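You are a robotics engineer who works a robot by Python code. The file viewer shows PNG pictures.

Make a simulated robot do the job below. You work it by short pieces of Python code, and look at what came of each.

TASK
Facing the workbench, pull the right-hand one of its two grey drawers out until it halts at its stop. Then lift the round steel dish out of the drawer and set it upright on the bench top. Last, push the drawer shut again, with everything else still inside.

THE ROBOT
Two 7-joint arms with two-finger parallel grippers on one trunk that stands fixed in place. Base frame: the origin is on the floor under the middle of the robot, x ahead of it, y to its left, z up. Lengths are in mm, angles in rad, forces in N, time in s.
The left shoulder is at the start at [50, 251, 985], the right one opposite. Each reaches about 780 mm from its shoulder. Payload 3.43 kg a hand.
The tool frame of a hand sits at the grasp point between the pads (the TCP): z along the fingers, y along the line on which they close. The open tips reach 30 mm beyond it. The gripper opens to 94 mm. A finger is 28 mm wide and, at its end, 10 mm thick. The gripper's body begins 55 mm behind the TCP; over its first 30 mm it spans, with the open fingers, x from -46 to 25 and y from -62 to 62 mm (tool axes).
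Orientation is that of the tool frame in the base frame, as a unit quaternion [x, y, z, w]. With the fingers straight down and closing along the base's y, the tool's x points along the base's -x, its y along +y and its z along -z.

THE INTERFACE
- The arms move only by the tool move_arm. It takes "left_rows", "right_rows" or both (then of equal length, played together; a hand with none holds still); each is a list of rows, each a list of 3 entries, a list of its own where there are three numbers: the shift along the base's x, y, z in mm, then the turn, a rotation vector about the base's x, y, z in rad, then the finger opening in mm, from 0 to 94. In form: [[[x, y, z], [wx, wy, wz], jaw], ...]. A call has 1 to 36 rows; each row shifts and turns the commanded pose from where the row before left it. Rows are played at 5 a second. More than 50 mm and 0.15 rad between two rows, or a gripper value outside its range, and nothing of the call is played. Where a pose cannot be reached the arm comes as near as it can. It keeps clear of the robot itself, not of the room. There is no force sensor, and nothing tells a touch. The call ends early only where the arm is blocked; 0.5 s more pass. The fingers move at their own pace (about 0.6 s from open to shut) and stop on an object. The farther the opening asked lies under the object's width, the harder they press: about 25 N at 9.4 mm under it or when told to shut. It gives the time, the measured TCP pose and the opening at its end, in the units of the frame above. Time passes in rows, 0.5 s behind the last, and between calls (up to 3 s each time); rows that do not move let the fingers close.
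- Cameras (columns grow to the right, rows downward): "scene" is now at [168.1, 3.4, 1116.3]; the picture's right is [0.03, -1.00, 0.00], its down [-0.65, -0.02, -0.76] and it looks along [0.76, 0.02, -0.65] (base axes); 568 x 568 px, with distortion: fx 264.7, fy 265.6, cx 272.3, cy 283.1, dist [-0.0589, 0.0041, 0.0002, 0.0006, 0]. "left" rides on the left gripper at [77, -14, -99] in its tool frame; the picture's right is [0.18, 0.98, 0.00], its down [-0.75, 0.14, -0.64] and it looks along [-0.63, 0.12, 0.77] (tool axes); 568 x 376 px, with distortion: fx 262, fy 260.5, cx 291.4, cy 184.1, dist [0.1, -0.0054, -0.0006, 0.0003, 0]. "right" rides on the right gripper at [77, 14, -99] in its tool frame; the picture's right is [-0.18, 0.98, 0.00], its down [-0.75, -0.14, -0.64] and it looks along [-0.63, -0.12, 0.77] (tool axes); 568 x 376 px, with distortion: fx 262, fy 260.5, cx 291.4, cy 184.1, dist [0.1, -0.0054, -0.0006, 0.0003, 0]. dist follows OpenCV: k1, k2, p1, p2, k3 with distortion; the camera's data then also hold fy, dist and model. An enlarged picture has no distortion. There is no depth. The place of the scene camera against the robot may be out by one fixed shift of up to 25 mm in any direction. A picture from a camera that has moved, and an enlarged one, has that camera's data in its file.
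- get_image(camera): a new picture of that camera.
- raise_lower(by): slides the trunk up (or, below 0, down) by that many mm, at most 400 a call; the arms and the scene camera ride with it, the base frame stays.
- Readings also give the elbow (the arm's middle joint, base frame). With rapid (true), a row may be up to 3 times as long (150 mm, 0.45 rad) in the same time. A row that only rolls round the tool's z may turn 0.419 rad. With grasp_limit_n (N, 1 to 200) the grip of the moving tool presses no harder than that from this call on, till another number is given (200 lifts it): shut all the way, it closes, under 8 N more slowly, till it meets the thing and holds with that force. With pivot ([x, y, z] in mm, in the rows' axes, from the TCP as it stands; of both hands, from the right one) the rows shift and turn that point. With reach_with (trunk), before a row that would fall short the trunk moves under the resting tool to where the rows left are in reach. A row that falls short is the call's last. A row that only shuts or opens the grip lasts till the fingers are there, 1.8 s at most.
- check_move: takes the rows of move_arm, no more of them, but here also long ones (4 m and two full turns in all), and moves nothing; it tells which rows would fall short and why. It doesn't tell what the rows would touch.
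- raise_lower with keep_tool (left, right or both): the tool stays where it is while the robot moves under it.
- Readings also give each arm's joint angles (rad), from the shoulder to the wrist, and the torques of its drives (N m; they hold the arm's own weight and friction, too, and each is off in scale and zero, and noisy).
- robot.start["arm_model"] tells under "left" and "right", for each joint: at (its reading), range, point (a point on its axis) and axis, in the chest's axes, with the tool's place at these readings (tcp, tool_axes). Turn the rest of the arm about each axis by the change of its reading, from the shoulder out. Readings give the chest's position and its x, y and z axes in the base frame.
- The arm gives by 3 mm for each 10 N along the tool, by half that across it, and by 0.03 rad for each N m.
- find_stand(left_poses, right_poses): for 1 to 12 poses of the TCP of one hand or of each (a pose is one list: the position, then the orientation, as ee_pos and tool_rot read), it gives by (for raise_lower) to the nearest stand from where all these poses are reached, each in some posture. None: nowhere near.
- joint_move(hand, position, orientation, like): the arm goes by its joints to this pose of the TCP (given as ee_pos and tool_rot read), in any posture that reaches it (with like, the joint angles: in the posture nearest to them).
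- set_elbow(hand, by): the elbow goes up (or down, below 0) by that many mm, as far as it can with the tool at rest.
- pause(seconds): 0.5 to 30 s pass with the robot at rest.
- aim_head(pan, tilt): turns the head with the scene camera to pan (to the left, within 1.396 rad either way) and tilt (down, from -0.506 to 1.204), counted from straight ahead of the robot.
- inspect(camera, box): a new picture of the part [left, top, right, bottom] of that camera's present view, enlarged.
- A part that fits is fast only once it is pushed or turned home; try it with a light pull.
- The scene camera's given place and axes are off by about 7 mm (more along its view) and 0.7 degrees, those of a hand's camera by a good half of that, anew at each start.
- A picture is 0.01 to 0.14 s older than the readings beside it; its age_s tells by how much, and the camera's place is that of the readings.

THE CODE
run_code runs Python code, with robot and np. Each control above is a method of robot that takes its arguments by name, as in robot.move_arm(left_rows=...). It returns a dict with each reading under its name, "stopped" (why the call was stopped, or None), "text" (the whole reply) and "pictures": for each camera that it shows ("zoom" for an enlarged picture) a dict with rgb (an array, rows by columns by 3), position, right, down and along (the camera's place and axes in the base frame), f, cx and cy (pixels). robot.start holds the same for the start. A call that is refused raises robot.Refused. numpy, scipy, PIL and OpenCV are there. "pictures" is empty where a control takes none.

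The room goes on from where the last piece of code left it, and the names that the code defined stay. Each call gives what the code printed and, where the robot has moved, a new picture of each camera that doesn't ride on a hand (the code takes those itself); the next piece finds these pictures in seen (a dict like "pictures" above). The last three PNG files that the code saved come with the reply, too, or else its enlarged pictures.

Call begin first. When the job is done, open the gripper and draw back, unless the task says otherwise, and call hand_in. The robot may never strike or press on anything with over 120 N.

Request:
begin()

```text
The code runs in /workdir/runs/start0.
time_s: 0.0
left_ee_pos: [432.6, 173.9, 1140.4]
left_tool_rot: [-0.001, 1.0, 0.0, 0.0]
left_opening: 94.2
left_joint angles: [2.424, 0.375, -1.803, 1.096, -0.89, 2.011, -2.36]
left_joint torques: [11.76, -0.66, 3.68, -2.97, 0.01, 0.01, 0.0]
left_elbow: [240.6, 341.9, 1197.8]
right_ee_pos: [500.6, -212.3, 1134.3]
right_tool_rot: [0.001, 1.0, 0.001, -0.001]
right_opening: 94.0
right_joint angles: [2.374, 0.227, -2.07, 0.679, -0.862, 2.011, -2.73]
right_joint torques: [13.79, -1.21, 3.18, -2.28, 0.13, 0.03, 0.18]
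right_elbow: [261.5, -301.2, 1190.2]
trunk travel left (down, up): [-200.0, 232.0]
chest position: [1.0, -0.5, 985.1]
chest axes: [[1.0, 0.0, 0.0], [0.0, 1.0, 0.0], [0.0, 0.0, 1.0]]
head pan, tilt: [0.031, 0.709]
at 0 s; pictures: scene
```

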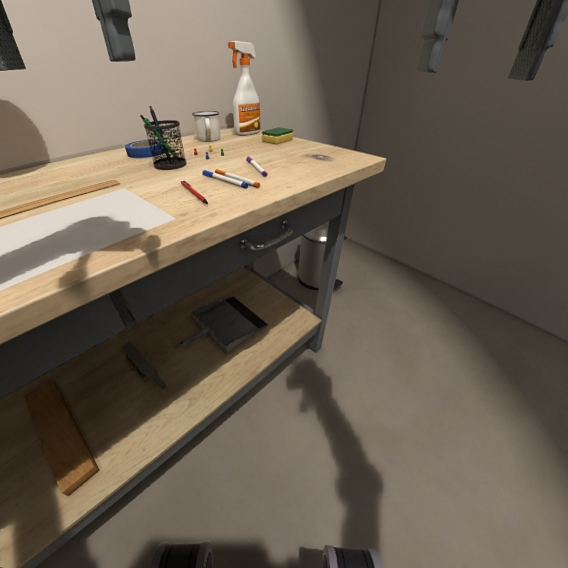

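```python
import numpy as np, json
from PIL import Image
s=robot.start
print({k:v for k,v in s.items() if k not in('pictures','text')})
p=s['pictures']['scene']
print({k:v for k,v in p.items() if k!='rgb'})
def save(p,name,scale=1):
    im=Image.fromarray(np.asarray(p['rgb']).astype(np.uint8))
    if scale!=1: im=im.resize((im.width*scale,im.height*scale),Image.LANCZOS)
    im.save(name)
save(p,'scene.png',2)
for c in('left','right'):
    r=robot.get_image(camera=c)
    q=r['pictures'][c]
    print({k:v for k,v in q.items() if k!='rgb'})
    save(q,c+'.png',2)
```

```text
{'stopped': None, 'time_s': 0.0, 'left_ee_pos': [432.6, 173.9, 1140.4], 'left_tool_rot': [-0.001, 1.0, 0.0, 0.0], 'left_opening': 94.2, 'left_joint angles': [2.424, 0.375, -1.803, 1.096, -0.89, 2.011, -2.36], 'left_joint torques': [11.76, -0.66, 3.68, -2.97, 0.01, 0.01, 0.0], 'left_elbow': [240.6, 341.9, 1197.8], 'right_ee_pos': [500.6, -212.3, 1134.3], 'right_tool_rot': [0.001, 1.0, 0.001, -0.001], 'right_opening': 94.0, 'right_joint angles': [2.374, 0.227, -2.07, 0.679, -0.862, 2.011, -2.73], 'right_joint torques': [13.79, -1.21, 3.18, -2.28, 0.13, 0.03, 0.18], 'right_elbow': [261.5, -301.2, 1190.2], 'trunk travel left (down, up)': [-200.0, 232.0], 'chest position': [1.0, -0.5, 985.1], 'chest axes': [[1.0, 0.0, 0.0], [0.0, 1.0, 0.0], [0.0, 0.0, 1.0]], 'head pan, tilt': [0.031, 0.709], 'arm_model': {'left': {'at': [2.42496, 0.37577, -1.8031, 1.09537, -0.88994, 2.00992, -2.35916], 'range': [[-1.15192, 2.96706], [-0.40143, 2.56563], [-2.56563, 2.56563], [0.03491, 2.51327], [-2.86234, 2.86234], [-2.00713, 2.00713], [-3.00197, 3.00197]], 'point': [[50.0, 186.7, 0.0], [50.0, 251.1, 0.0], [104.6, 283.9, 62.6], [240.0, 342.2, 211.1], [306.4, 298.4, 261.7], [432.2, 173.6, 345.2], [432.3, 173.6, 290.2]], 'axis':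 [[0.0, -1.0, 0.0], [-0.754, 0.0, 0.6569], [-0.6111, -0.367, -0.7014], [0.6782, 0.2142, -0.703], [-0.6426, 0.6369, -0.426], [0.7039, 0.7103, 0.0001], [-0.0007, 0.0005, 1.0]], 'slides': [False, False, False, False, False, False, False], 'tcp': [432.4, 173.5, 155.2], 'tool_axes': [[-1.0, -0.0016, -0.0007], [-0.0016, 1.0, -0.0005], [0.0007, -0.0005, -1.0]]}, 'right': {'at': [2.37365, 0.22707, -2.06979, 0.67981, -0.86237, 2.00992, -2.72917], 'range': [[-1.15192, 2.96706], [-0.40143, 2.56563], [-2.56563, 2.56563], [0.03491, 2.51327], [-2.86234, 2.86234], [-2.00713, 2.00713], [-3.00197, 3.00197]], 'point': [[50.0, -186.7, 0.0], [50.0, -251.1, 0.0], [110.4, -271.2, 62.6], [261.0, -301.0, 204.8], [338.5, -283.8, 255.8], [500.8, -212.7, 339.1], [500.9, -212.7, 284.1]], 'axis': [[0.0, -1.0, 0.0], [0.7194, 0.0, -0.6946], [0.6768, -0.2252, 0.7009], [-0.5568, 0.4662, 0.6875], [0.8291, 0.3627, 0.4256], [-0.401, 0.9161, 0.0004], [0.0003, 0.0005, -1.0]], 'slides': [False, False, False, False, False, False, False], 'tcp': [500.9, -212.6, 149.1], 'tool_axes': [[-1.0, -0.0002, -0.0003], [-0.0002, 1.0, 0.0005], [0.0003, 0.0005, -1.0]]}}}
{'position': array([ 168.1,    3.4, 1116.3]), 'right': array([ 0.0314, -0.9995,  0.    ]), 'down': array([-0.6507, -0.0205, -0.759 ]), 'along': array([ 0.7587,  0.0238, -0.651 ]), 'f': 264.7, 'cx': 272.3, 'cy': 283.1, 'fy': 265.6, 'dist': array([-0.0589,  0.0041,  0.0002,  0.0006,  0.    ]), 'model': 'radial', 'age_s': 0.119}
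{'position': array([ 355.2,  158. , 1239.8]), 'right': array([-1.861e-01,  9.825e-01, -9.000e-04]), 'down': array([0.7529, 0.1431, 0.6424]), 'along': array([ 0.6313,  0.1189, -0.7664]), 'f': 262.0, 'cx': 291.4, 'cy': 184.1, 'fy': 260.5, 'dist': array([ 0.1   , -0.0054, -0.0006,  0.0003,  0.    ]), 'model': 'radial', 'age_s': 0.099}
{'position': array([ 423.3, -198.6, 1234.2]), 'right': array([1.852e-01, 9.827e-01, 9.000e-04]), 'down': array([ 0.7526, -0.1424,  0.6429]), 'along': array([ 0.632 , -0.1185, -0.7659]), 'f': 262.0, 'cx': 291.4, 'cy': 184.1, 'fy': 260.5, 'dist': array([ 0.1   , -0.0054, -0.0006,  0.0003,  0.    ]), 'model': 'radial', 'age_s': 0.104}
at 0 s; pictures: scene.png, left.png, right.png
```

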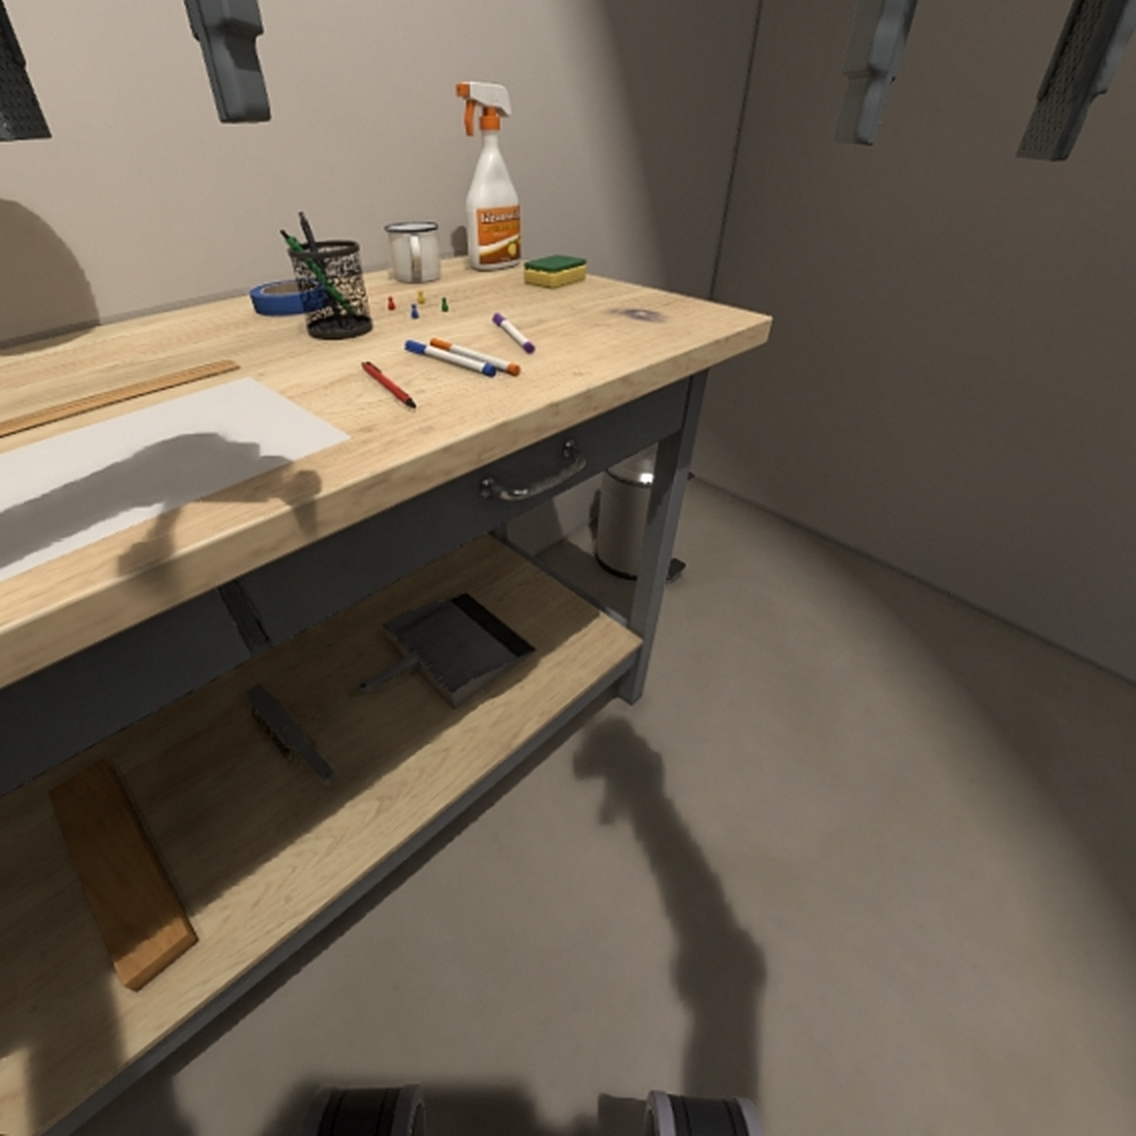

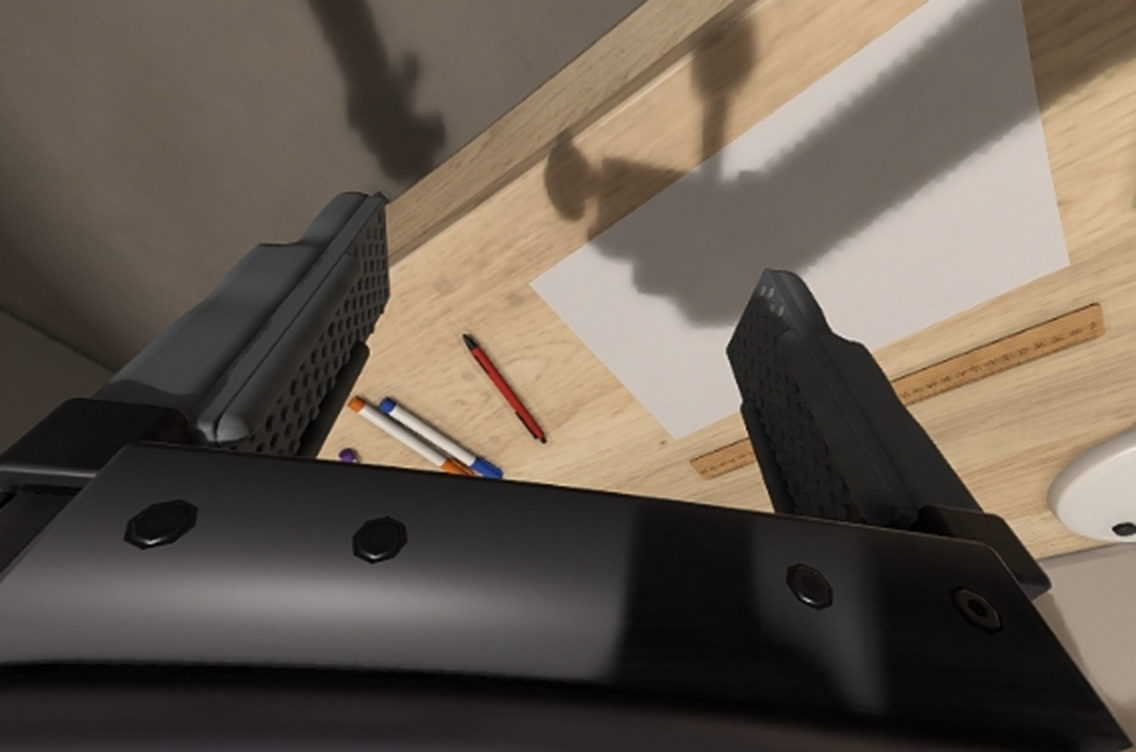

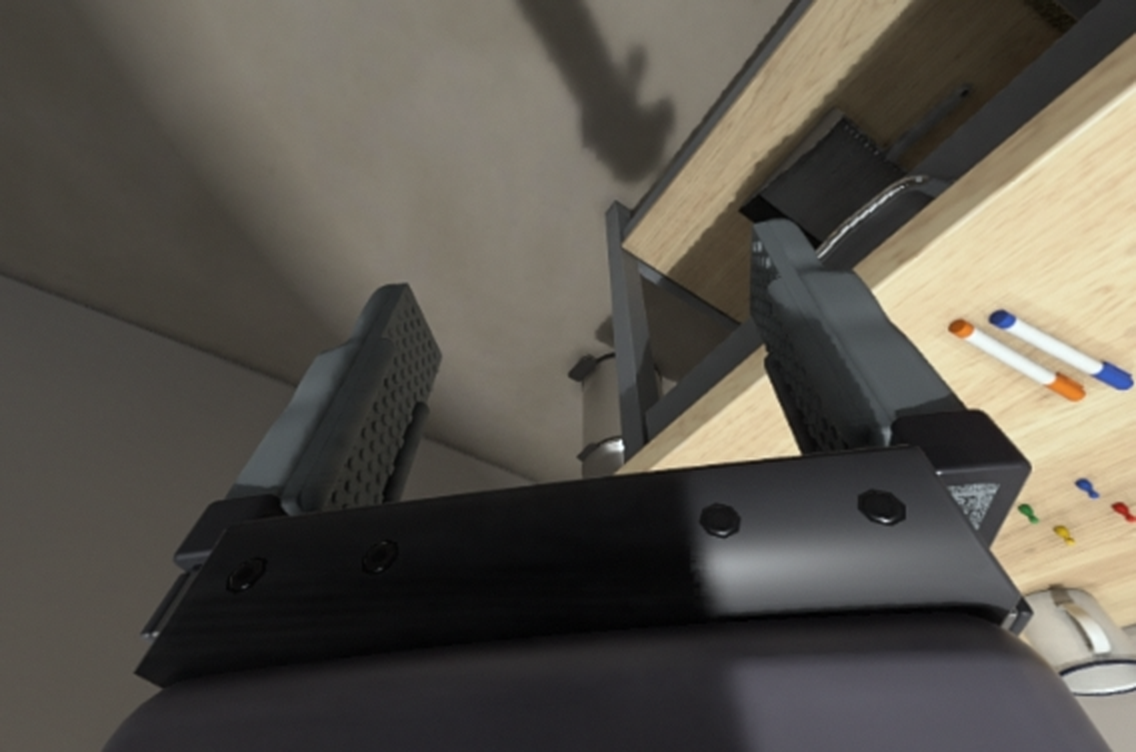

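```python
import cv2
from scipy.spatial.transform import Rotation as Rot
def Kof(p): return np.array([[p['f'],0,p['cx']],[0,p.get('fy',p['f']),p['cy']],[0,0,1.]])
def Dof(p): 
    d=p.get('dist',None)
    return np.zeros(5) if d is None else np.array(d,float)
def Rof(p): return np.array([p['right'],p['down'],p['along']],float).T
def ray(p,u,v):
    x=cv2.undistortPointsIter(np.array([[[u,v]]],float),Kof(p),Dof(p),None,None,(3,100,1e-9))[0,0]
    d=Rof(p)@np.array([x[0],x[1],1.]); return np.array(p['position'],float),d/np.linalg.norm(d)
def proj(p,X):
    X=np.atleast_2d(np.array(X,float)); Xc=(X-p['position'])@Rof(p)
    return cv2.projectPoints(Xc,np.zeros(3),np.zeros(3),Kof(p),Dof(p))[0][:,0]
def onz(p,u,v,z):
    o,d=ray(p,u,v); return o+d*(z-o[2])/d[2]
def tri(obs):
    A=np.zeros((3,3));b=np.zeros(3);rs=[]
    for p,u,v in obs:
        o,d=ray(p,u,v);M=np.eye(3)-np.outer(d,d);A+=M;b+=M@o;rs.append((o,M))
    X=np.linalg.solve(A,b)
    return X,[round(float(np.linalg.norm(M@(X-o))),1) for o,M in rs]
np.set_printoptions(precision=3,suppress=True)
S0=s['pictures']['scene']
L0=robot.get_image(camera='left')['pictures']['left']
R0=robot.get_image(camera='right')['pictures']['right']
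for n,obs in dict(
 redtip=[(S0,413/2,405/2),(L0,466/2,336/2)],
 paper=[(S0,350/2,437/2),(L0,529/2,284/2)],
 paper2=[(S0,249/2,378/2),(L0,676/2,438/2)],
 orange=[(S0,515/2,370/2),(L0,355/2,404/2),(R0,958/2,328/2)],
 blue=[(S0,491/2,372/2),(L0,387/2,405/2),(R0,1000/2,319/2)],
 bluepin=[(S0,414/2,312/2),(R0,1087/2,488/2)],
 hl=[(S0,500/2,496/2),(R0,915/2,181/2)],
 ).items(): print(n,*tri(obs))
r=robot.aim_head(pan=0.8,tilt=0.7)
print(r['text'])
S1=robot.get_image(camera='scene')['pictures']['scene']; save(S1,'s1.png',2)
r=robot.aim_head(pan=0.03,tilt=0.7)
z=robot.inspect(camera='scene',box=[220,195,320,275]);Z0=z['pictures']['zoom'];print({k:v for k,v in Z0.items() if k!='rgb'}); save(Z0,'z.png')
```

```text
redtip [587.553 122.162 935.205] [5.8, 5.8]
paper [539.426 161.221 929.892] [6.1, 6.1]
paper2 [670.223 306.064 927.186] [7.2, 7.2]
orange [699.607  34.264 916.039] [16.5, 7.3, 10.3]
blue [697.444  59.341 914.697] [15.7, 7.2, 9.7]
bluepin [943.444 203.003 902.704] [12.0, 12.0]
hl [650.777  55.049 789.622] [15.6, 15.6]
time_s: 1.5
left_ee_pos: [432.6, 173.9, 1140.4]
left_tool_rot: [-0.001, 1.0, 0.0, 0.0]
left_opening: 94.2
left_joint angles: [2.424, 0.375, -1.803, 1.096, -0.89, 2.011, -2.36]
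left_joint torques: [11.84, -0.56, 3.69, -2.94, 0.0, 0.02, 0.01]
left_elbow: [240.6, 341.9, 1197.8]
right_ee_pos: [500.6, -212.3, 1134.3]
right_tool_rot: [0.001, 1.0, 0.001, -0.001]
right_opening: 94.0
right_joint angles: [2.374, 0.227, -2.07, 0.679, -0.862, 2.011, -2.73]
right_joint torques: [13.23, -1.3, 3.21, -2.89, 0.16, 0.02, 0.23]
right_elbow: [261.5, -301.2, 1190.2]
trunk travel left (down, up): [-200.0, 232.0]
chest position: [1.0, -0.5, 985.1]
chest axes: [[1.0, 0.0, 0.0], [0.0, 1.0, 0.0], [0.0, 0.0, 1.0]]
head pan, tilt: [0.798, 0.698]
{'position': array([ 168.8,    3.4, 1117.5]), 'right': array([ 0.031, -1.   ,  0.   ]), 'down': array([-0.643, -0.02 , -0.766]), 'along': array([ 0.765,  0.024, -0.643]), 'f': 1490.8, 'cx': 297.2, 'cy': 556.3, 'age_s': 0.126}
at 3 s; pictures: scene, s1.png, z.png
```

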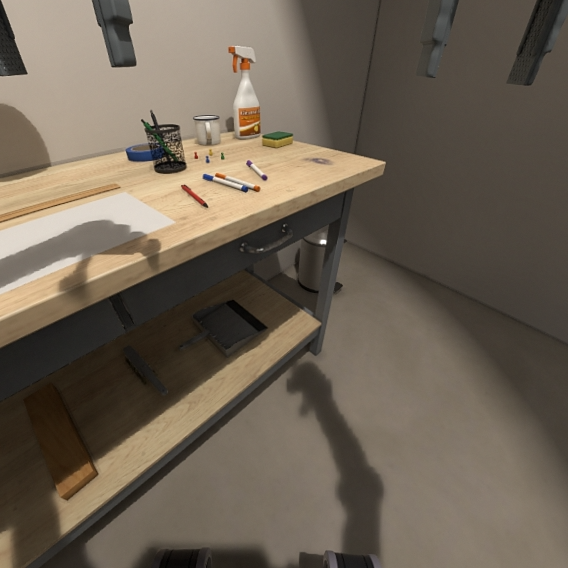

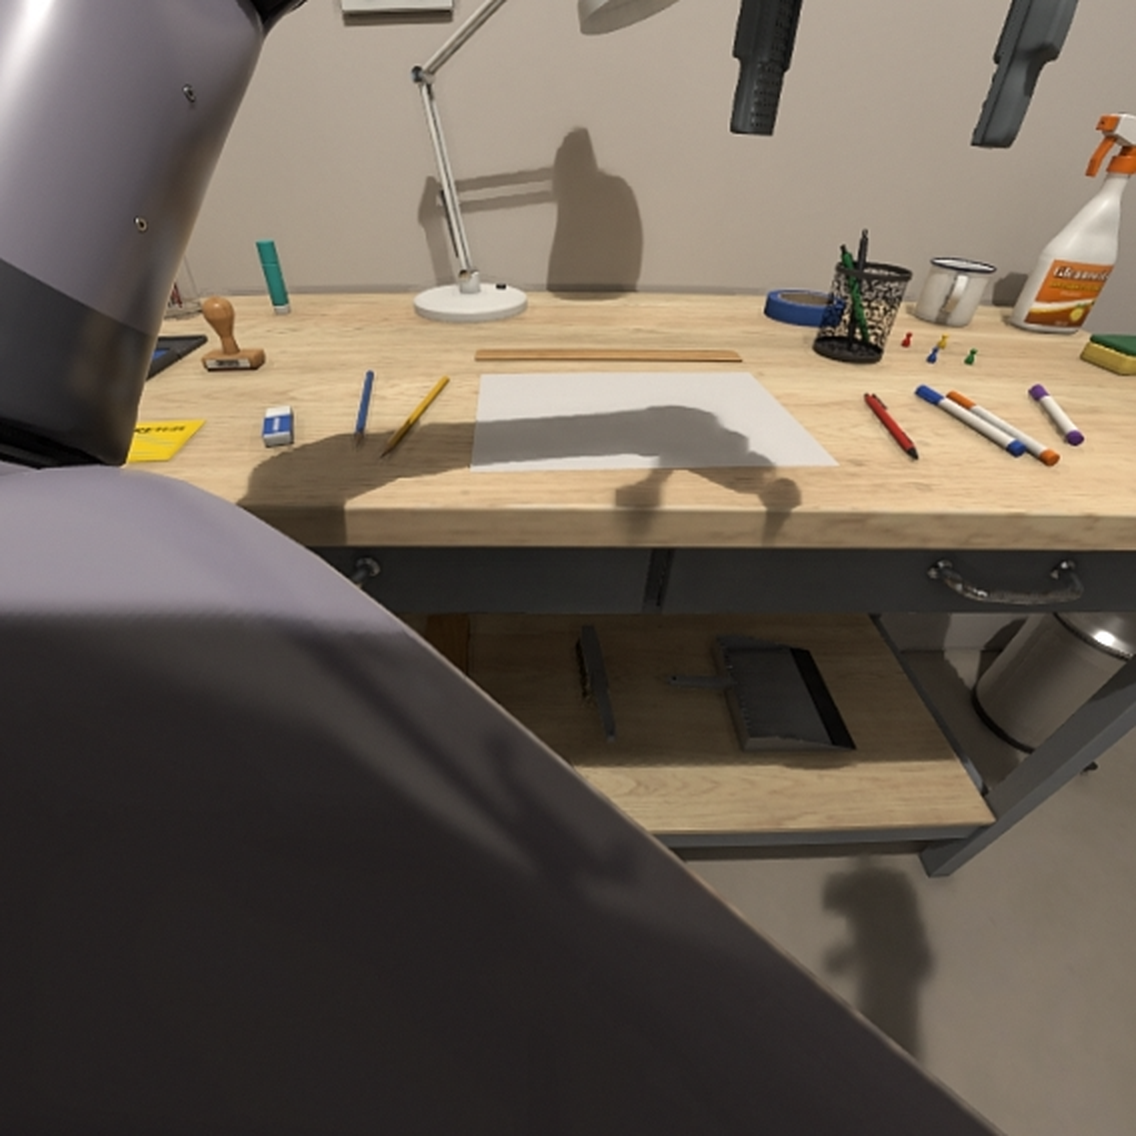

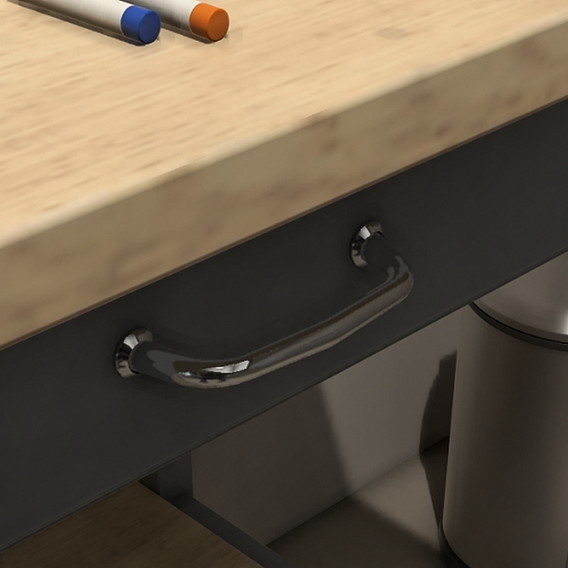

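```python
from PIL import ImageDraw
def overlay(p,pts,name,scale=2,box=None):
    im=Image.fromarray(np.asarray(p['rgb']).astype(np.uint8))
    im=im.resize((im.width*scale,im.height*scale),Image.LANCZOS)
    d=ImageDraw.Draw(im)
    for u,v in proj(p,pts):
        x,y=(u+.5)*scale-.5,(v+.5)*scale-.5
        d.ellipse([x-2,y-2,x+2,y+2],fill=(255,0,0))
    if box: im=im.crop([b*scale for b in box])
    im.save(name)
pts=[]
for c in ([432.6,173.9,1140.4],[500.6,-212.3,1134.3]):
    for sy in(-1,1):
        for dy in(47,57):
            for dx in(-14,14): pts.append(np.array(c)+[dx,sy*dy,-30])
overlay(S0,pts,'o.png',3,[0,0,568,150])
for n,obs in dict(
 orange=[(L0,355/2,404/2),(R0,958/2,328/2)],
 blue=[(L0,387/2,405/2),(R0,1000/2,319/2)],
 blue2=[(L0,497/2,473/2),(R0,1126/2,380/2)],
 ).items():
    X,e=tri(obs);print(n,X,e,proj(S0,X)*2)
for nm,S,uvs in (('S0',S0,[(772,317),(0,630),(400,458),(590,275)]),('S1',S1,[(300,508),(700,510),(1130,514)])):
    for u,v in uvs: print(nm,u,v,onz(S,u/2,v/2,910))
```

```text
orange [702.476  25.515 910.994] [0.5, 0.5] [[539.456 378.302]]
blue [700.238  51.217 909.931] [0.6, 0.6] [[514.358 379.885]]
blue2 [776.913 151.713 910.258] [1.3, 1.3] [[432.097 353.818]]
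S0 772 317 [ 950.59  -289.274  910.   ]
S0 0 630 [344.573 313.421 910.   ]
S0 400 458 [536.169 129.655 910.   ]
S0 590 275 [1190.36   -43.751  910.   ]
S1 300 508 [227.943 423.648 910.   ]
S1 700 510 [428.673 223.633 910.   ]
S1 1130 514 [666.718  -8.213 910.   ]
at 3 s; pictures: o.png
```

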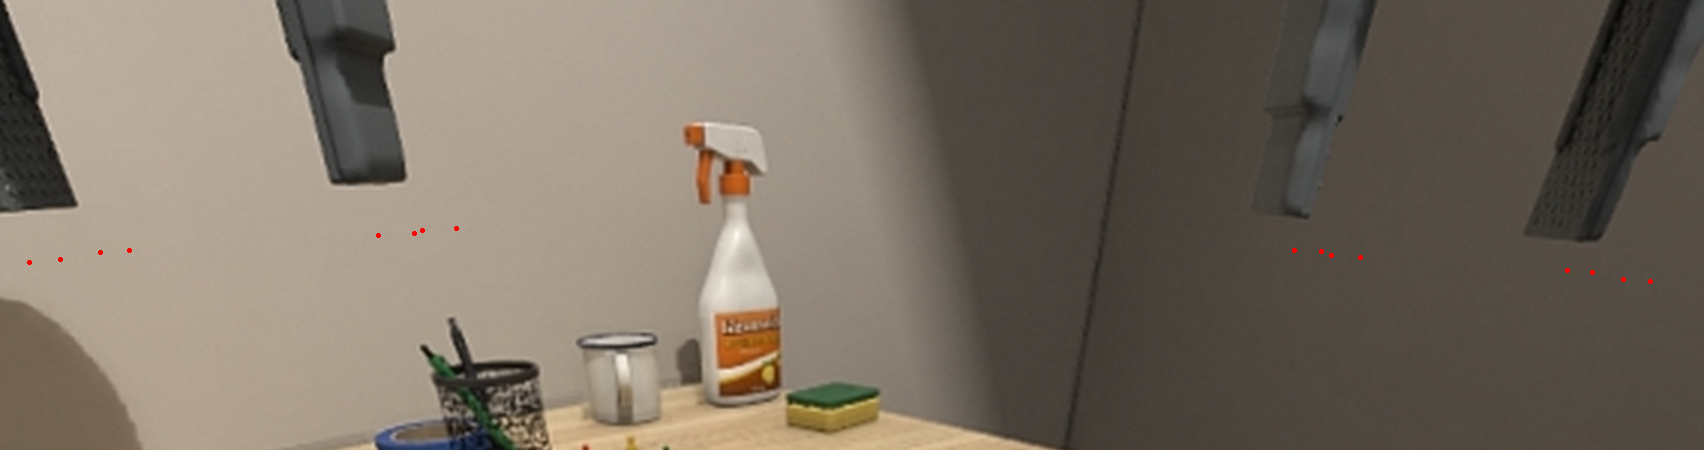

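```python
from scipy.optimize import least_squares
def corr(p,x):
    q=dict(p); R=Rof(p)@Rot.from_rotvec(x[3:]).as_matrix()
    q['position']=np.array(p['position'])+x[:3]; q['right'],q['down'],q['along']=R.T; return q
P=np.array(pts); uv=proj(S0,P)
data=[]
def px(u,v,sc): return ((u+.5)/sc-.5,(v+.5)/sc-.5)
data.append((S0,P[0:4].mean(0),uv[0:4].mean(0)+np.array([-49,-50])/3))
data.append((S0,P[8:12].mean(0),uv[8:12].mean(0)+np.array([-46,-38])/3))
data.append((S0,P[12:16].mean(0),uv[12:16].mean(0)+np.array([-45,-39])/3))
data.append((S0,[702.5,25.5,911],px(515,370,2)))
data.append((S0,[700.2,51.2,910],px(491,372,2)))
data.append((S0,[776.9,151.7,910.3],px(408,345,2)))
data.append((S1,[702.5,25.5,911],px(1051,457,2)))
data.append((S1,[700.2,51.2,910],px(1017,449,2)))
data.append((S1,[776.9,151.7,910.3],px(922,390,2)))
data.append((S1,P[0:4].mean(0),px(992,146,2)))
data.append((S1,P[4:8].mean(0),px(752,133,2)))
def res(x): return np.concatenate([proj(corr(p,x),X)[0]-np.array(u) for p,X,u in data]+[x[3:]/0.012])
o=least_squares(res,np.zeros(6),x_scale=[10]*3+[.01]*3);print(o.x,o.fun)
SC=o.x
C=lambda p:corr(p,SC)
for nm,S,uvs in (('S0',S0,[(772,317),(0,630),(400,458),(590,275)]),('S1',S1,[(300,508),(700,510),(1130,514)])):
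    for u,v in uvs: print(nm,u,v,onz(C(S),u/2,v/2,903))
print(tri([(C(S0),500/2,496/2),(R0,915/2,181/2)]))
```

```text
[ -2.156  -0.323 -11.03   -0.      0.037   0.022] [-2.676 -0.176 -1.949  0.547  0.352  0.499  0.426 -1.258 -0.269 -1.36
 -0.853 -0.064  2.83   0.468  2.277  0.034 -0.358  0.156  1.665  1.316
 -1.223  0.498 -0.009  3.098  1.8  ]
S0 772 317 [ 929.659 -321.592  903.   ]
S0 0 630 [349.558 294.533 903.   ]
S0 400 458 [530.191 109.468 903.   ]
S0 590 275 [1168.667  -87.354  903.   ]
S1 300 508 [238.62  409.383 903.   ]
S1 700 510 [428.774 207.626 903.   ]
S1 1130 514 [659.472 -31.641 903.   ]
(array([643.505,  40.571, 791.672]), [3.3, 3.3])
at 3 s; pictures: none, as the robot has not moved
```

```python
ST={}
def upd(r):
    for k,v in r.items():
        if k not in('pictures','text'): ST[k]=v
    return r
upd(robot.pause(seconds=0.5))
def pose(h): return np.array(ST[h+'_ee_pos'],float),Rot.from_quat(ST[h+'_tool_rot'])
JAW={'left':94,'right':94}
def mkrows(p0,R0_,p1,R1,jaw,step=30,astep=0.1,nmin=1):
    d=np.array(p1,float)-p0; w=(R1*R0_.inv()).as_rotvec()
    n=int(max(nmin,np.ceil(np.linalg.norm(d)/step),np.ceil(np.linalg.norm(w)/astep)))
    return [[(d/n).tolist(),(w/n).tolist(),float(jaw)] for _ in range(n)]
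def show(h):
    p,R=pose(h)
    print(h,'t',ST['time_s'],'pos',p,'q',ST[h+'_tool_rot'],'open',ST[h+'_opening'],'stop',ST['stopped'],'\n   j',ST[h+'_joint angles'],'tq',ST[h+'_joint torques'],'elb',ST[h+'_elbow'],'chest',ST['chest position'])
def goto(h,p1=None,R1=None,jaw=None,step=30,astep=0.1,quiet=False,**kw):
    p0,R0_=pose(h)
    if p1 is None:p1=p0
    if R1 is None:R1=R0_
    if jaw is not None: JAW[h]=jaw
    rows=mkrows(p0,R0_,p1,R1,JAW[h],step,astep)
    for i in range(0,len(rows),36):
        r=upd(robot.move_arm(**{h+'_rows':rows[i:i+36]},**kw))
        if r['stopped']: break
    if not quiet: show(h)
    return r
def chk(h,wps):
    p0,R0_=pose(h);rows=[]
    for p1,R1 in wps:
        rows.append([(np.array(p1,float)-p0).tolist(),(R1*R0_.inv()).as_rotvec().tolist(),JAW[h]]);p0,R0_=np.array(p1,float),R1
    r=robot.check_move(**{h+'_rows':rows});print(r['text']);return r
def frame(z,x):
    z=np.array(z,float);z/=np.linalg.norm(z);x=np.array(x,float);x=x-z*(x@z);x/=np.linalg.norm(x)
    return Rot.from_matrix(np.array([x,np.cross(z,x),z]).T)
def cam(c,name=None,scale=2):
    p=robot.get_image(camera=c)['pictures'][c]
    if name: save(p,name,scale)
    return p
def zoom(c,box,name=None,scale=1):
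    p=robot.inspect(camera=c,box=[int(b) for b in box])['pictures']['zoom']
    if name: save(p,name,scale)
    return p
a=0.78
n=np.array([np.cos(a),np.sin(a),0]);t=np.array([np.sin(a),-np.cos(a),0]);up=np.array([0,0,1.])
H=np.array([670,0,800.])
for sg in(1,-1):
  for tilt in (0,0.3):
    Rg=frame(n*np.cos(tilt)-up*np.sin(tilt),sg*t)
    print('----',sg,tilt)
    chk('right',[(H-n*200+up*200,Rg),(H-n*200,Rg),(H,Rg),(H-n*200,Rg),(H-n*400,Rg),(H-n*480,Rg)])
```

```text
---- 1 0
right hand would fall short: row 1, 2, 3, 4, 5, 6 (row 1: joint 5, 7 at its end (1 is at the shoulder); short by 17.0 mm and 0.262 rad; another posture of the arm reaches the last pose; with reach_with the robot looks for a place from which the rows are in reach)
---- 1 0.3
right hand would fall short: row 1, 2, 3, 4, 5, 6 (row 1: joint 7 at its end (1 is at the shoulder); short by 89.0 mm and 1.449 rad; another posture of the arm reaches the last pose; with reach_with the robot looks for a place from which the rows are in reach)
---- -1 0
every row is in reach
---- -1 0.3
every row is in reach
at 4 s; pictures: scene
```

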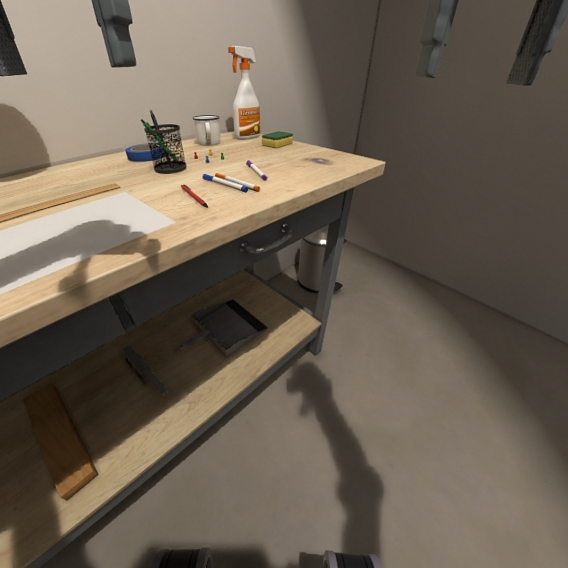

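```python
Rg=frame(n,-t)
goto('right',H-n*200+up*200,Rg)
RA=cam('right','ra.png')
goto('right',H-n*200+up*80+t*0,Rg)
RB=cam('right','rb.png')
```

```text
right t 7.6 pos [ 527.3 -140.7  998.9] q [0.274, 0.653, 0.652, 0.271] open 94.0 stop None 
   j [2.201, 0.932, -2.292, 2.028, -0.887, -0.346, -1.977] tq [11.51, -3.84, 6.42, -1.41, 0.06, -0.82, 0.15] elb [210.9, -480.9, 1085.3] chest [0.9, -0.4, 985.1]
right t 8.8 pos [ 528.3 -143.   879.6] q [0.271, 0.652, 0.652, 0.274] open 94.0 stop None 
   j [1.737, 0.948, -2.142, 1.957, -1.168, -0.489, -2.004] tq [11.56, -2.06, 6.63, 0.61, -0.1, -0.73, 0.19] elb [233.6, -484.2, 1000.2] chest [0.4, -0.7, 982.1]
at 9 s; pictures: scene, ra.png, rb.png
```

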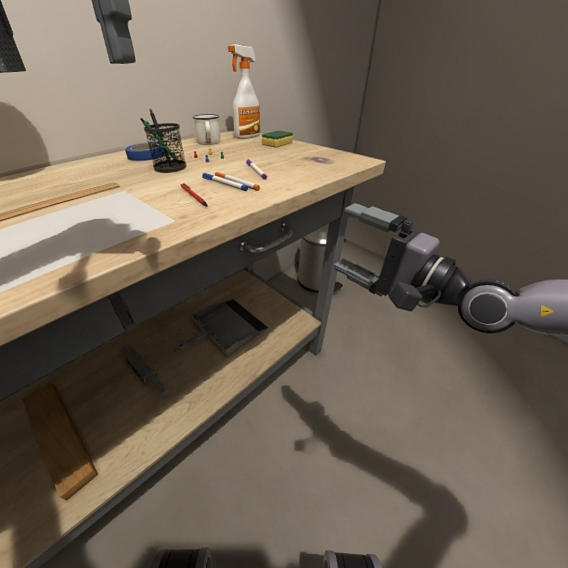

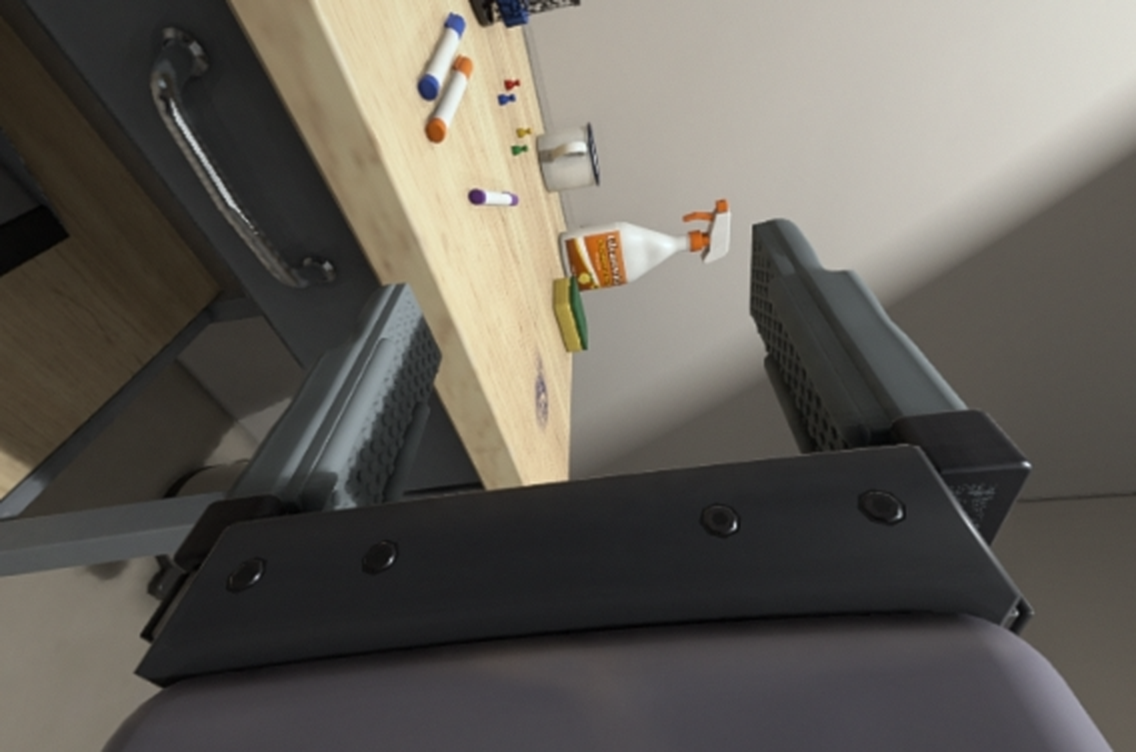

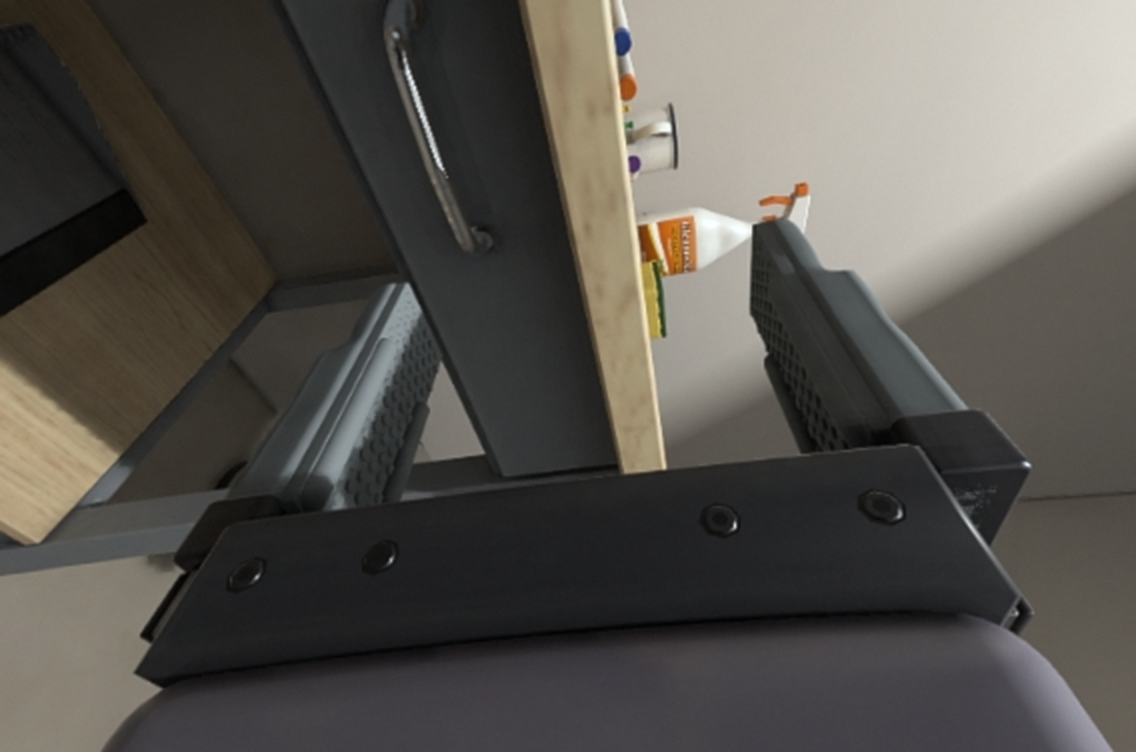

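```python
def zat(c,X,w,name=None,h=None):
    p=cam(c); u,v=proj(p,X)[0]; H_,W_=p['rgb'].shape[:2]
    h=h or w
    l=int(np.clip(u-w/2,0,W_-w)); tp=int(np.clip(v-h/2,0,H_-h))
    return zoom(c,[l,tp,l+w,tp+h],name)
print(tri([(RA,*px(320,270,2)),(RB,*px(484,239,2))]))
goto('right',H-n*200+up*0-t*60,Rg)
ZA=zat('right',H,170,'za.png')
goto('right',H-n*200+up*160-t*60,Rg)
ZB=zat('right',H,170,'zb.png')
goto('right',H-n*200-up*100-t*60,Rg)
ZC=zat('right',H,170,'zc.png')
print(ZA['rgb'].shape)
```

```text
(array([746.892, -26.914, 796.421]), [0.0, 0.0])
right t 10.0 pos [487.1 -95.4 799.9] q [0.272, 0.653, 0.652, 0.274] open 94.0 stop None 
   j [1.464, 0.817, -2.129, 1.976, -1.112, -0.721, -2.248] tq [11.62, -0.93, 5.71, 1.77, -0.14, -0.68, 0.16] elb [263.2, -456.9, 954.7] chest [0.6, -0.1, 987.9]
right t 11.7 pos [ 486.5 -102.   962. ] q [0.272, 0.654, 0.652, 0.273] open 94.0 stop None 
   j [1.965, 0.941, -2.124, 2.199, -0.567, -0.508, -2.456] tq [10.59, -2.73, 6.98, -0.41, -0.33, -0.52, 0.33] elb [225.7, -480.8, 1050.3] chest [1.2, 0.2, 987.8]
right t 14.0 pos [485.9 -94.6 697.2] q [0.273, 0.653, 0.653, 0.271] open 94.0 stop None 
   j [1.239, 0.677, -2.168, 1.702, -1.344, -0.855, -2.073] tq [12.19, 0.73, 6.23, 1.82, -0.21, -0.77, 0.2] elb [275.8, -423.8, 894.7] chest [0.7, 0.0, 984.9]
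(377, 568, 3)
at 14 s; pictures: scene, za.png, zb.png, zc.png
```

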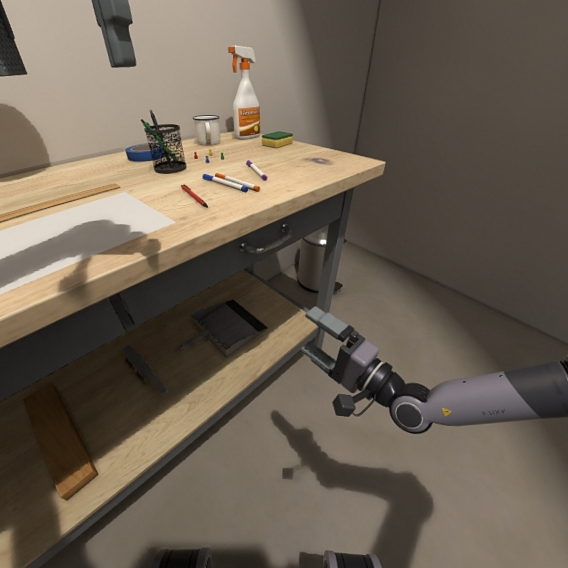

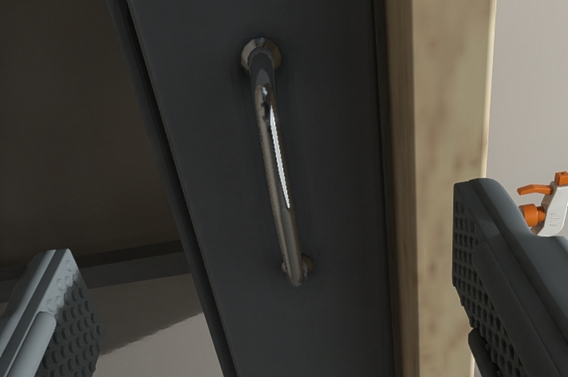

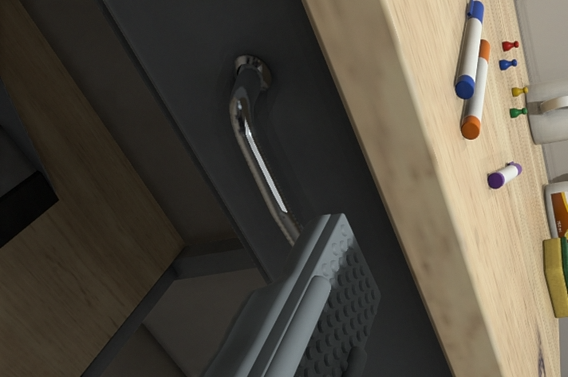

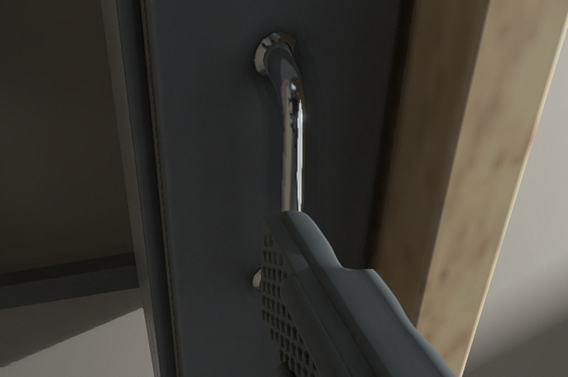

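```python
FL,e=tri([(ZA,261,56),(ZB,253,73),(ZC,275,55),(RA,*px(184,52,2))]);print(FL,e)
FR,e=tri([(ZA,298,264),(RA,*px(320,270,2)),(RB,*px(484,239,2))]);print(FR,e)
d=FR-FL;print(np.linalg.norm(d),np.arctan2(d[0],-d[1]))
def plane(p,a_,b_):
    o,d1=ray(p,*a_);_,d2=ray(p,*b_);nn=np.cross(d1,d2);nn/=np.linalg.norm(nn);return nn,nn@o
def line(planes):
    N=np.array([q[0] for q in planes]);c=np.array([q[1] for q in planes])
    dd=np.linalg.svd(N)[2][-1]
    if dd@t<0: dd=-dd
    X=np.linalg.lstsq(np.vstack([N,dd]),np.append(c,dd@H),rcond=None)[0]
    print('pt',X,'n',X@n,'dir',dd,'ang',np.arctan2(dd[0],-dd[1]),'res',N@X-c);return X,dd
print('bar');line([plane(ZA,(270,140),(285,230)),plane(ZB,(249,145),(280,210)),plane(ZC,(293,140),(292,205))])
print('bench top edge');line([plane(ZA,(497,2),(484,175)),plane(ZB,(380,2),(515,370)),plane(ZC,(566,27),(463,374)),plane(RB,px(610,2,2),px(665,465,2)),plane(RA,px(313,2,2),px(522,480,2))])
print('bench low edge');line([plane(ZA,(412,2),(419,374)),plane(ZB,(304,2),(455,374)),plane(ZC,(490,2),(417,325)),plane(RB,px(524,2,2),px(621,470,2)),plane(RA,px(230,2,2),px(485,487,2))])
print('drawer low edge');line([plane(ZA,(129,2),(237,374)),plane(ZB,(100,2),(268,280)),plane(ZC,(146,2),(177,374)),plane(RB,px(281,2,2),px(503,473,2))])
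print(FL@n,FR@n,FL@t,FR@t)
```

```text
[653.261  62.012 798.942] [1.3, 1.3, 1.0, 0.9]
[744.544 -27.679 797.66 ] [0.4, 0.2, 0.6]
127.9792263217549 0.7941950599587254
bar
pt [664.28   -4.717 798.298] n 468.9284624248987 dir [ 0.639 -0.769 -0.001] ang 0.6929160570485355 res [-1.531  0.696  0.963]
bench top edge
pt [654.343 -15.506 898.954] n 454.2758539634193 dir [ 0.726 -0.688  0.006] ang 0.8118074424008973 res [-1.115  2.153  0.625 -0.13  -1.507]
bench low edge
pt [653.291 -17.124 864.934] n 452.39032034924315 dir [ 0.712 -0.702 -0.002] ang 0.7922433697056409 res [-0.544  1.304  1.012 -1.754  0.212]
drawer low edge
pt [692.934  24.599 738.415] n 509.9161120940975 dir [ 0.72  -0.694 -0.009] ang 0.8040105071900412 res [ 0.149  0.358  0.066 -0.555]
508.02375472803664 509.8402753724576 415.34012065232116 543.3000333678704
at 14 s; pictures: none, as the robot has not moved
```

```python
a=0.796
n=np.array([np.cos(a),np.sin(a),0]);t=np.array([np.sin(a),-np.cos(a),0])
B=lambda N,T,Z: N*n+T*t+Z*up
ntz=lambda X: np.array([X@n,X@t,X[2]])
M=(FL+FR)/2;print(ntz(M))
H=M-40*n
Rg=frame(n,-t)
goto('right',H-n*170,Rg,jaw=44)
goto('right',H-n*65,Rg,step=20)
goto('right',H-n*65,Rg,step=20)
print(ntz(pose('right')[0]),ntz(H))
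RC=cam('right','rc.png')
ZS=zoom('scene',[215,195,335,315],'zs.png')
```

```text
[501.198 487.401 798.301]
right t 15.4 pos [ 548.7 -131.8  800. ] q [0.267, 0.656, 0.654, 0.265] open 44.1 stop None 
   j [1.503, 0.812, -2.121, 1.724, -1.417, -0.6, -1.829] tq [12.49, -0.05, 6.48, 0.88, 0.0, -0.94, 0.14] elb [266.7, -456.5, 963.4] chest [-0.6, 0.4, 986.3]
right t 17.0 pos [625.  -57.  798.8] q [0.267, 0.653, 0.655, 0.27] open 44.1 stop None 
   j [1.457, 0.476, -2.049, 1.342, -1.374, -0.55, -1.726] tq [14.78, -0.47, 6.33, 0.41, 0.08, -1.0, 0.14] elb [320.6, -376.0, 944.6] chest [0.3, -0.3, 983.8]
right t 17.7 pos [625.7 -60.  798. ] q [0.267, 0.655, 0.655, 0.265] open 44.1 stop None 
   j [1.461, 0.478, -2.054, 1.337, -1.396, -0.546, -1.695] tq [14.74, -1.03, 6.55, -0.48, 0.05, -1.0, 0.17] elb [320.7, -371.0, 945.9] chest [0.3, -0.3, 983.8]
[394.847 489.077 798.   ] [461.198 487.401 798.301]
at 18 s; pictures: scene, rc.png, zs.png
```

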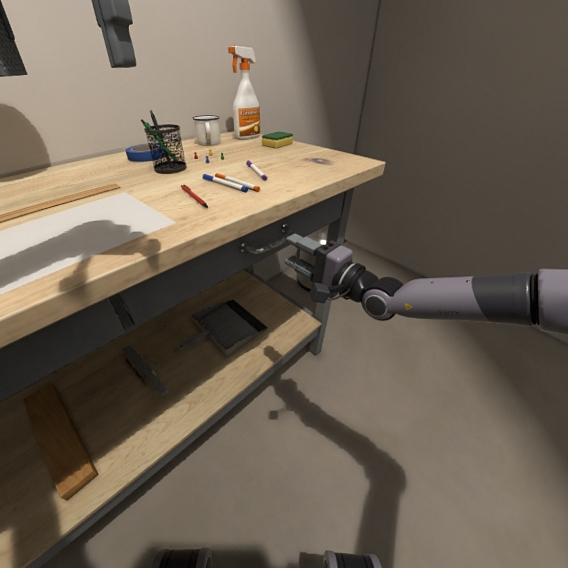

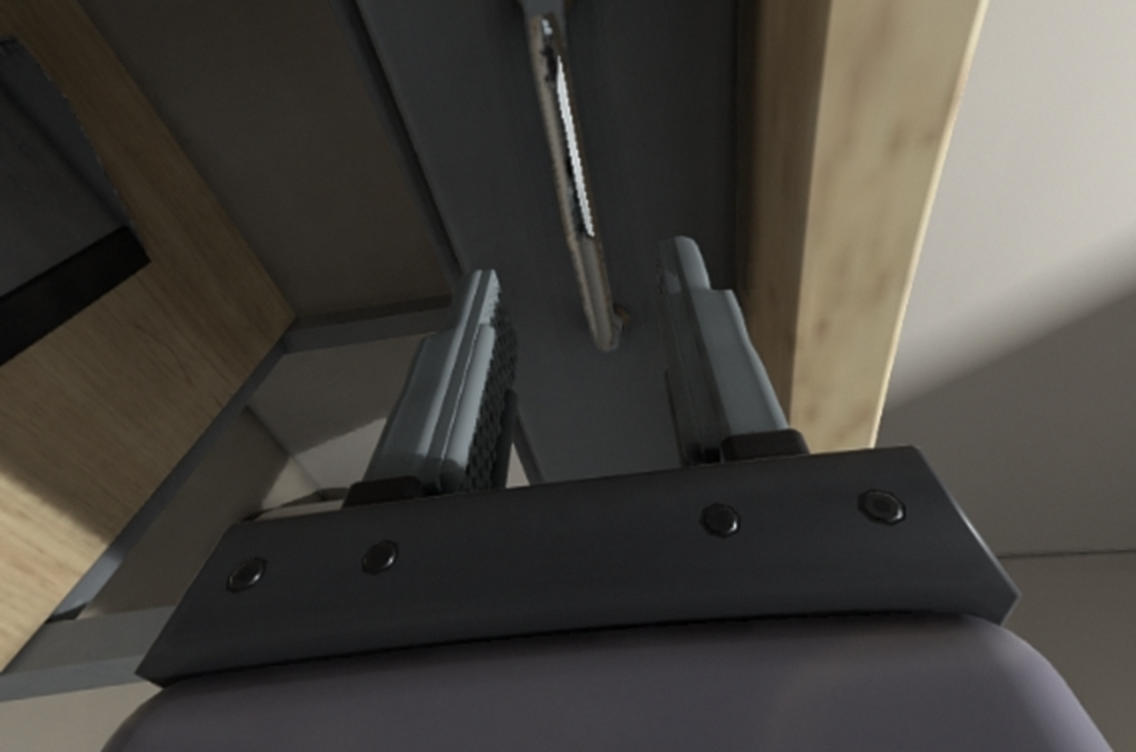

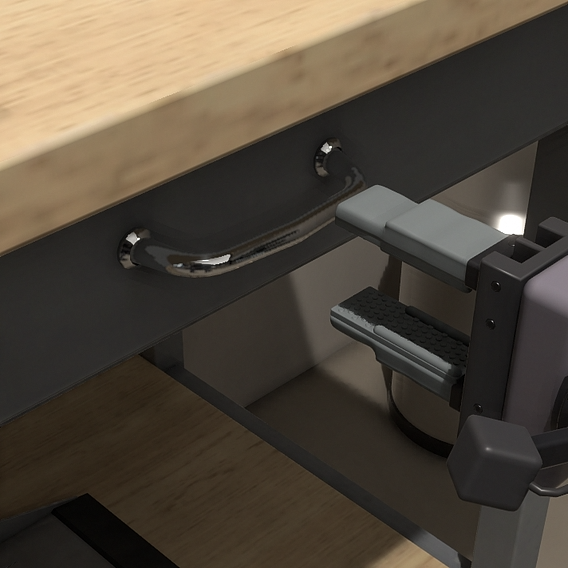

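```python
def rel(h,d,w=(0,0,0),jaw=None,step=15,astep=0.08,quiet=False,**kw):
    if jaw is not None: JAW[h]=jaw
    d=np.array(d,float);w=np.array(w,float)
    k=int(max(1,np.ceil(np.linalg.norm(d)/step),np.ceil(np.linalg.norm(w)/astep)))
    rows=[[(d/k).tolist(),(w/k).tolist(),float(JAW[h])] for _ in range(k)]
    for i in range(0,k,36):
        r=upd(robot.move_arm(**{h+'_rows':rows[i:i+36]},**kw))
        if r['stopped']:break
    if not quiet: show(h); print('   ntz',ntz(pose(h)[0]))
    return r
rel('right',n*63,step=10)
ZS=zoom('scene',[215,195,335,315],'zs.png')
rel('right',[0,0,0],jaw=0)
RC=cam('right','rc.png')
ZS=zoom('scene',[215,195,335,315],'zs2.png')
```

```text
right t 19.5 pos [666.9 -15.6 798.9] q [0.267, 0.655, 0.656, 0.265] open 44.1 stop None 
   j [1.435, 0.265, -2.049, 1.031, -1.496, -0.51, -1.496] tq [17.13, -0.37, 6.41, 0.15, 0.22, -0.95, 0.21] elb [336.6, -311.8, 931.8] chest [0.3, -0.4, 983.8]
   ntz [455.396 487.456 798.9  ]
right t 20.6 pos [668.5 -16.7 797.5] q [0.267, 0.655, 0.655, 0.265] open 15.6 stop None 
   j [1.433, 0.264, -2.051, 1.026, -1.499, -0.51, -1.491] tq [16.81, -1.02, 5.67, -0.81, 0.19, -1.02, 0.25] elb [337.4, -313.5, 935.6] chest [0.3, -0.3, 983.8]
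   ntz [455.73  489.369 797.5  ]
at 21 s; pictures: scene, zs.png, rc.png, zs2.png
```

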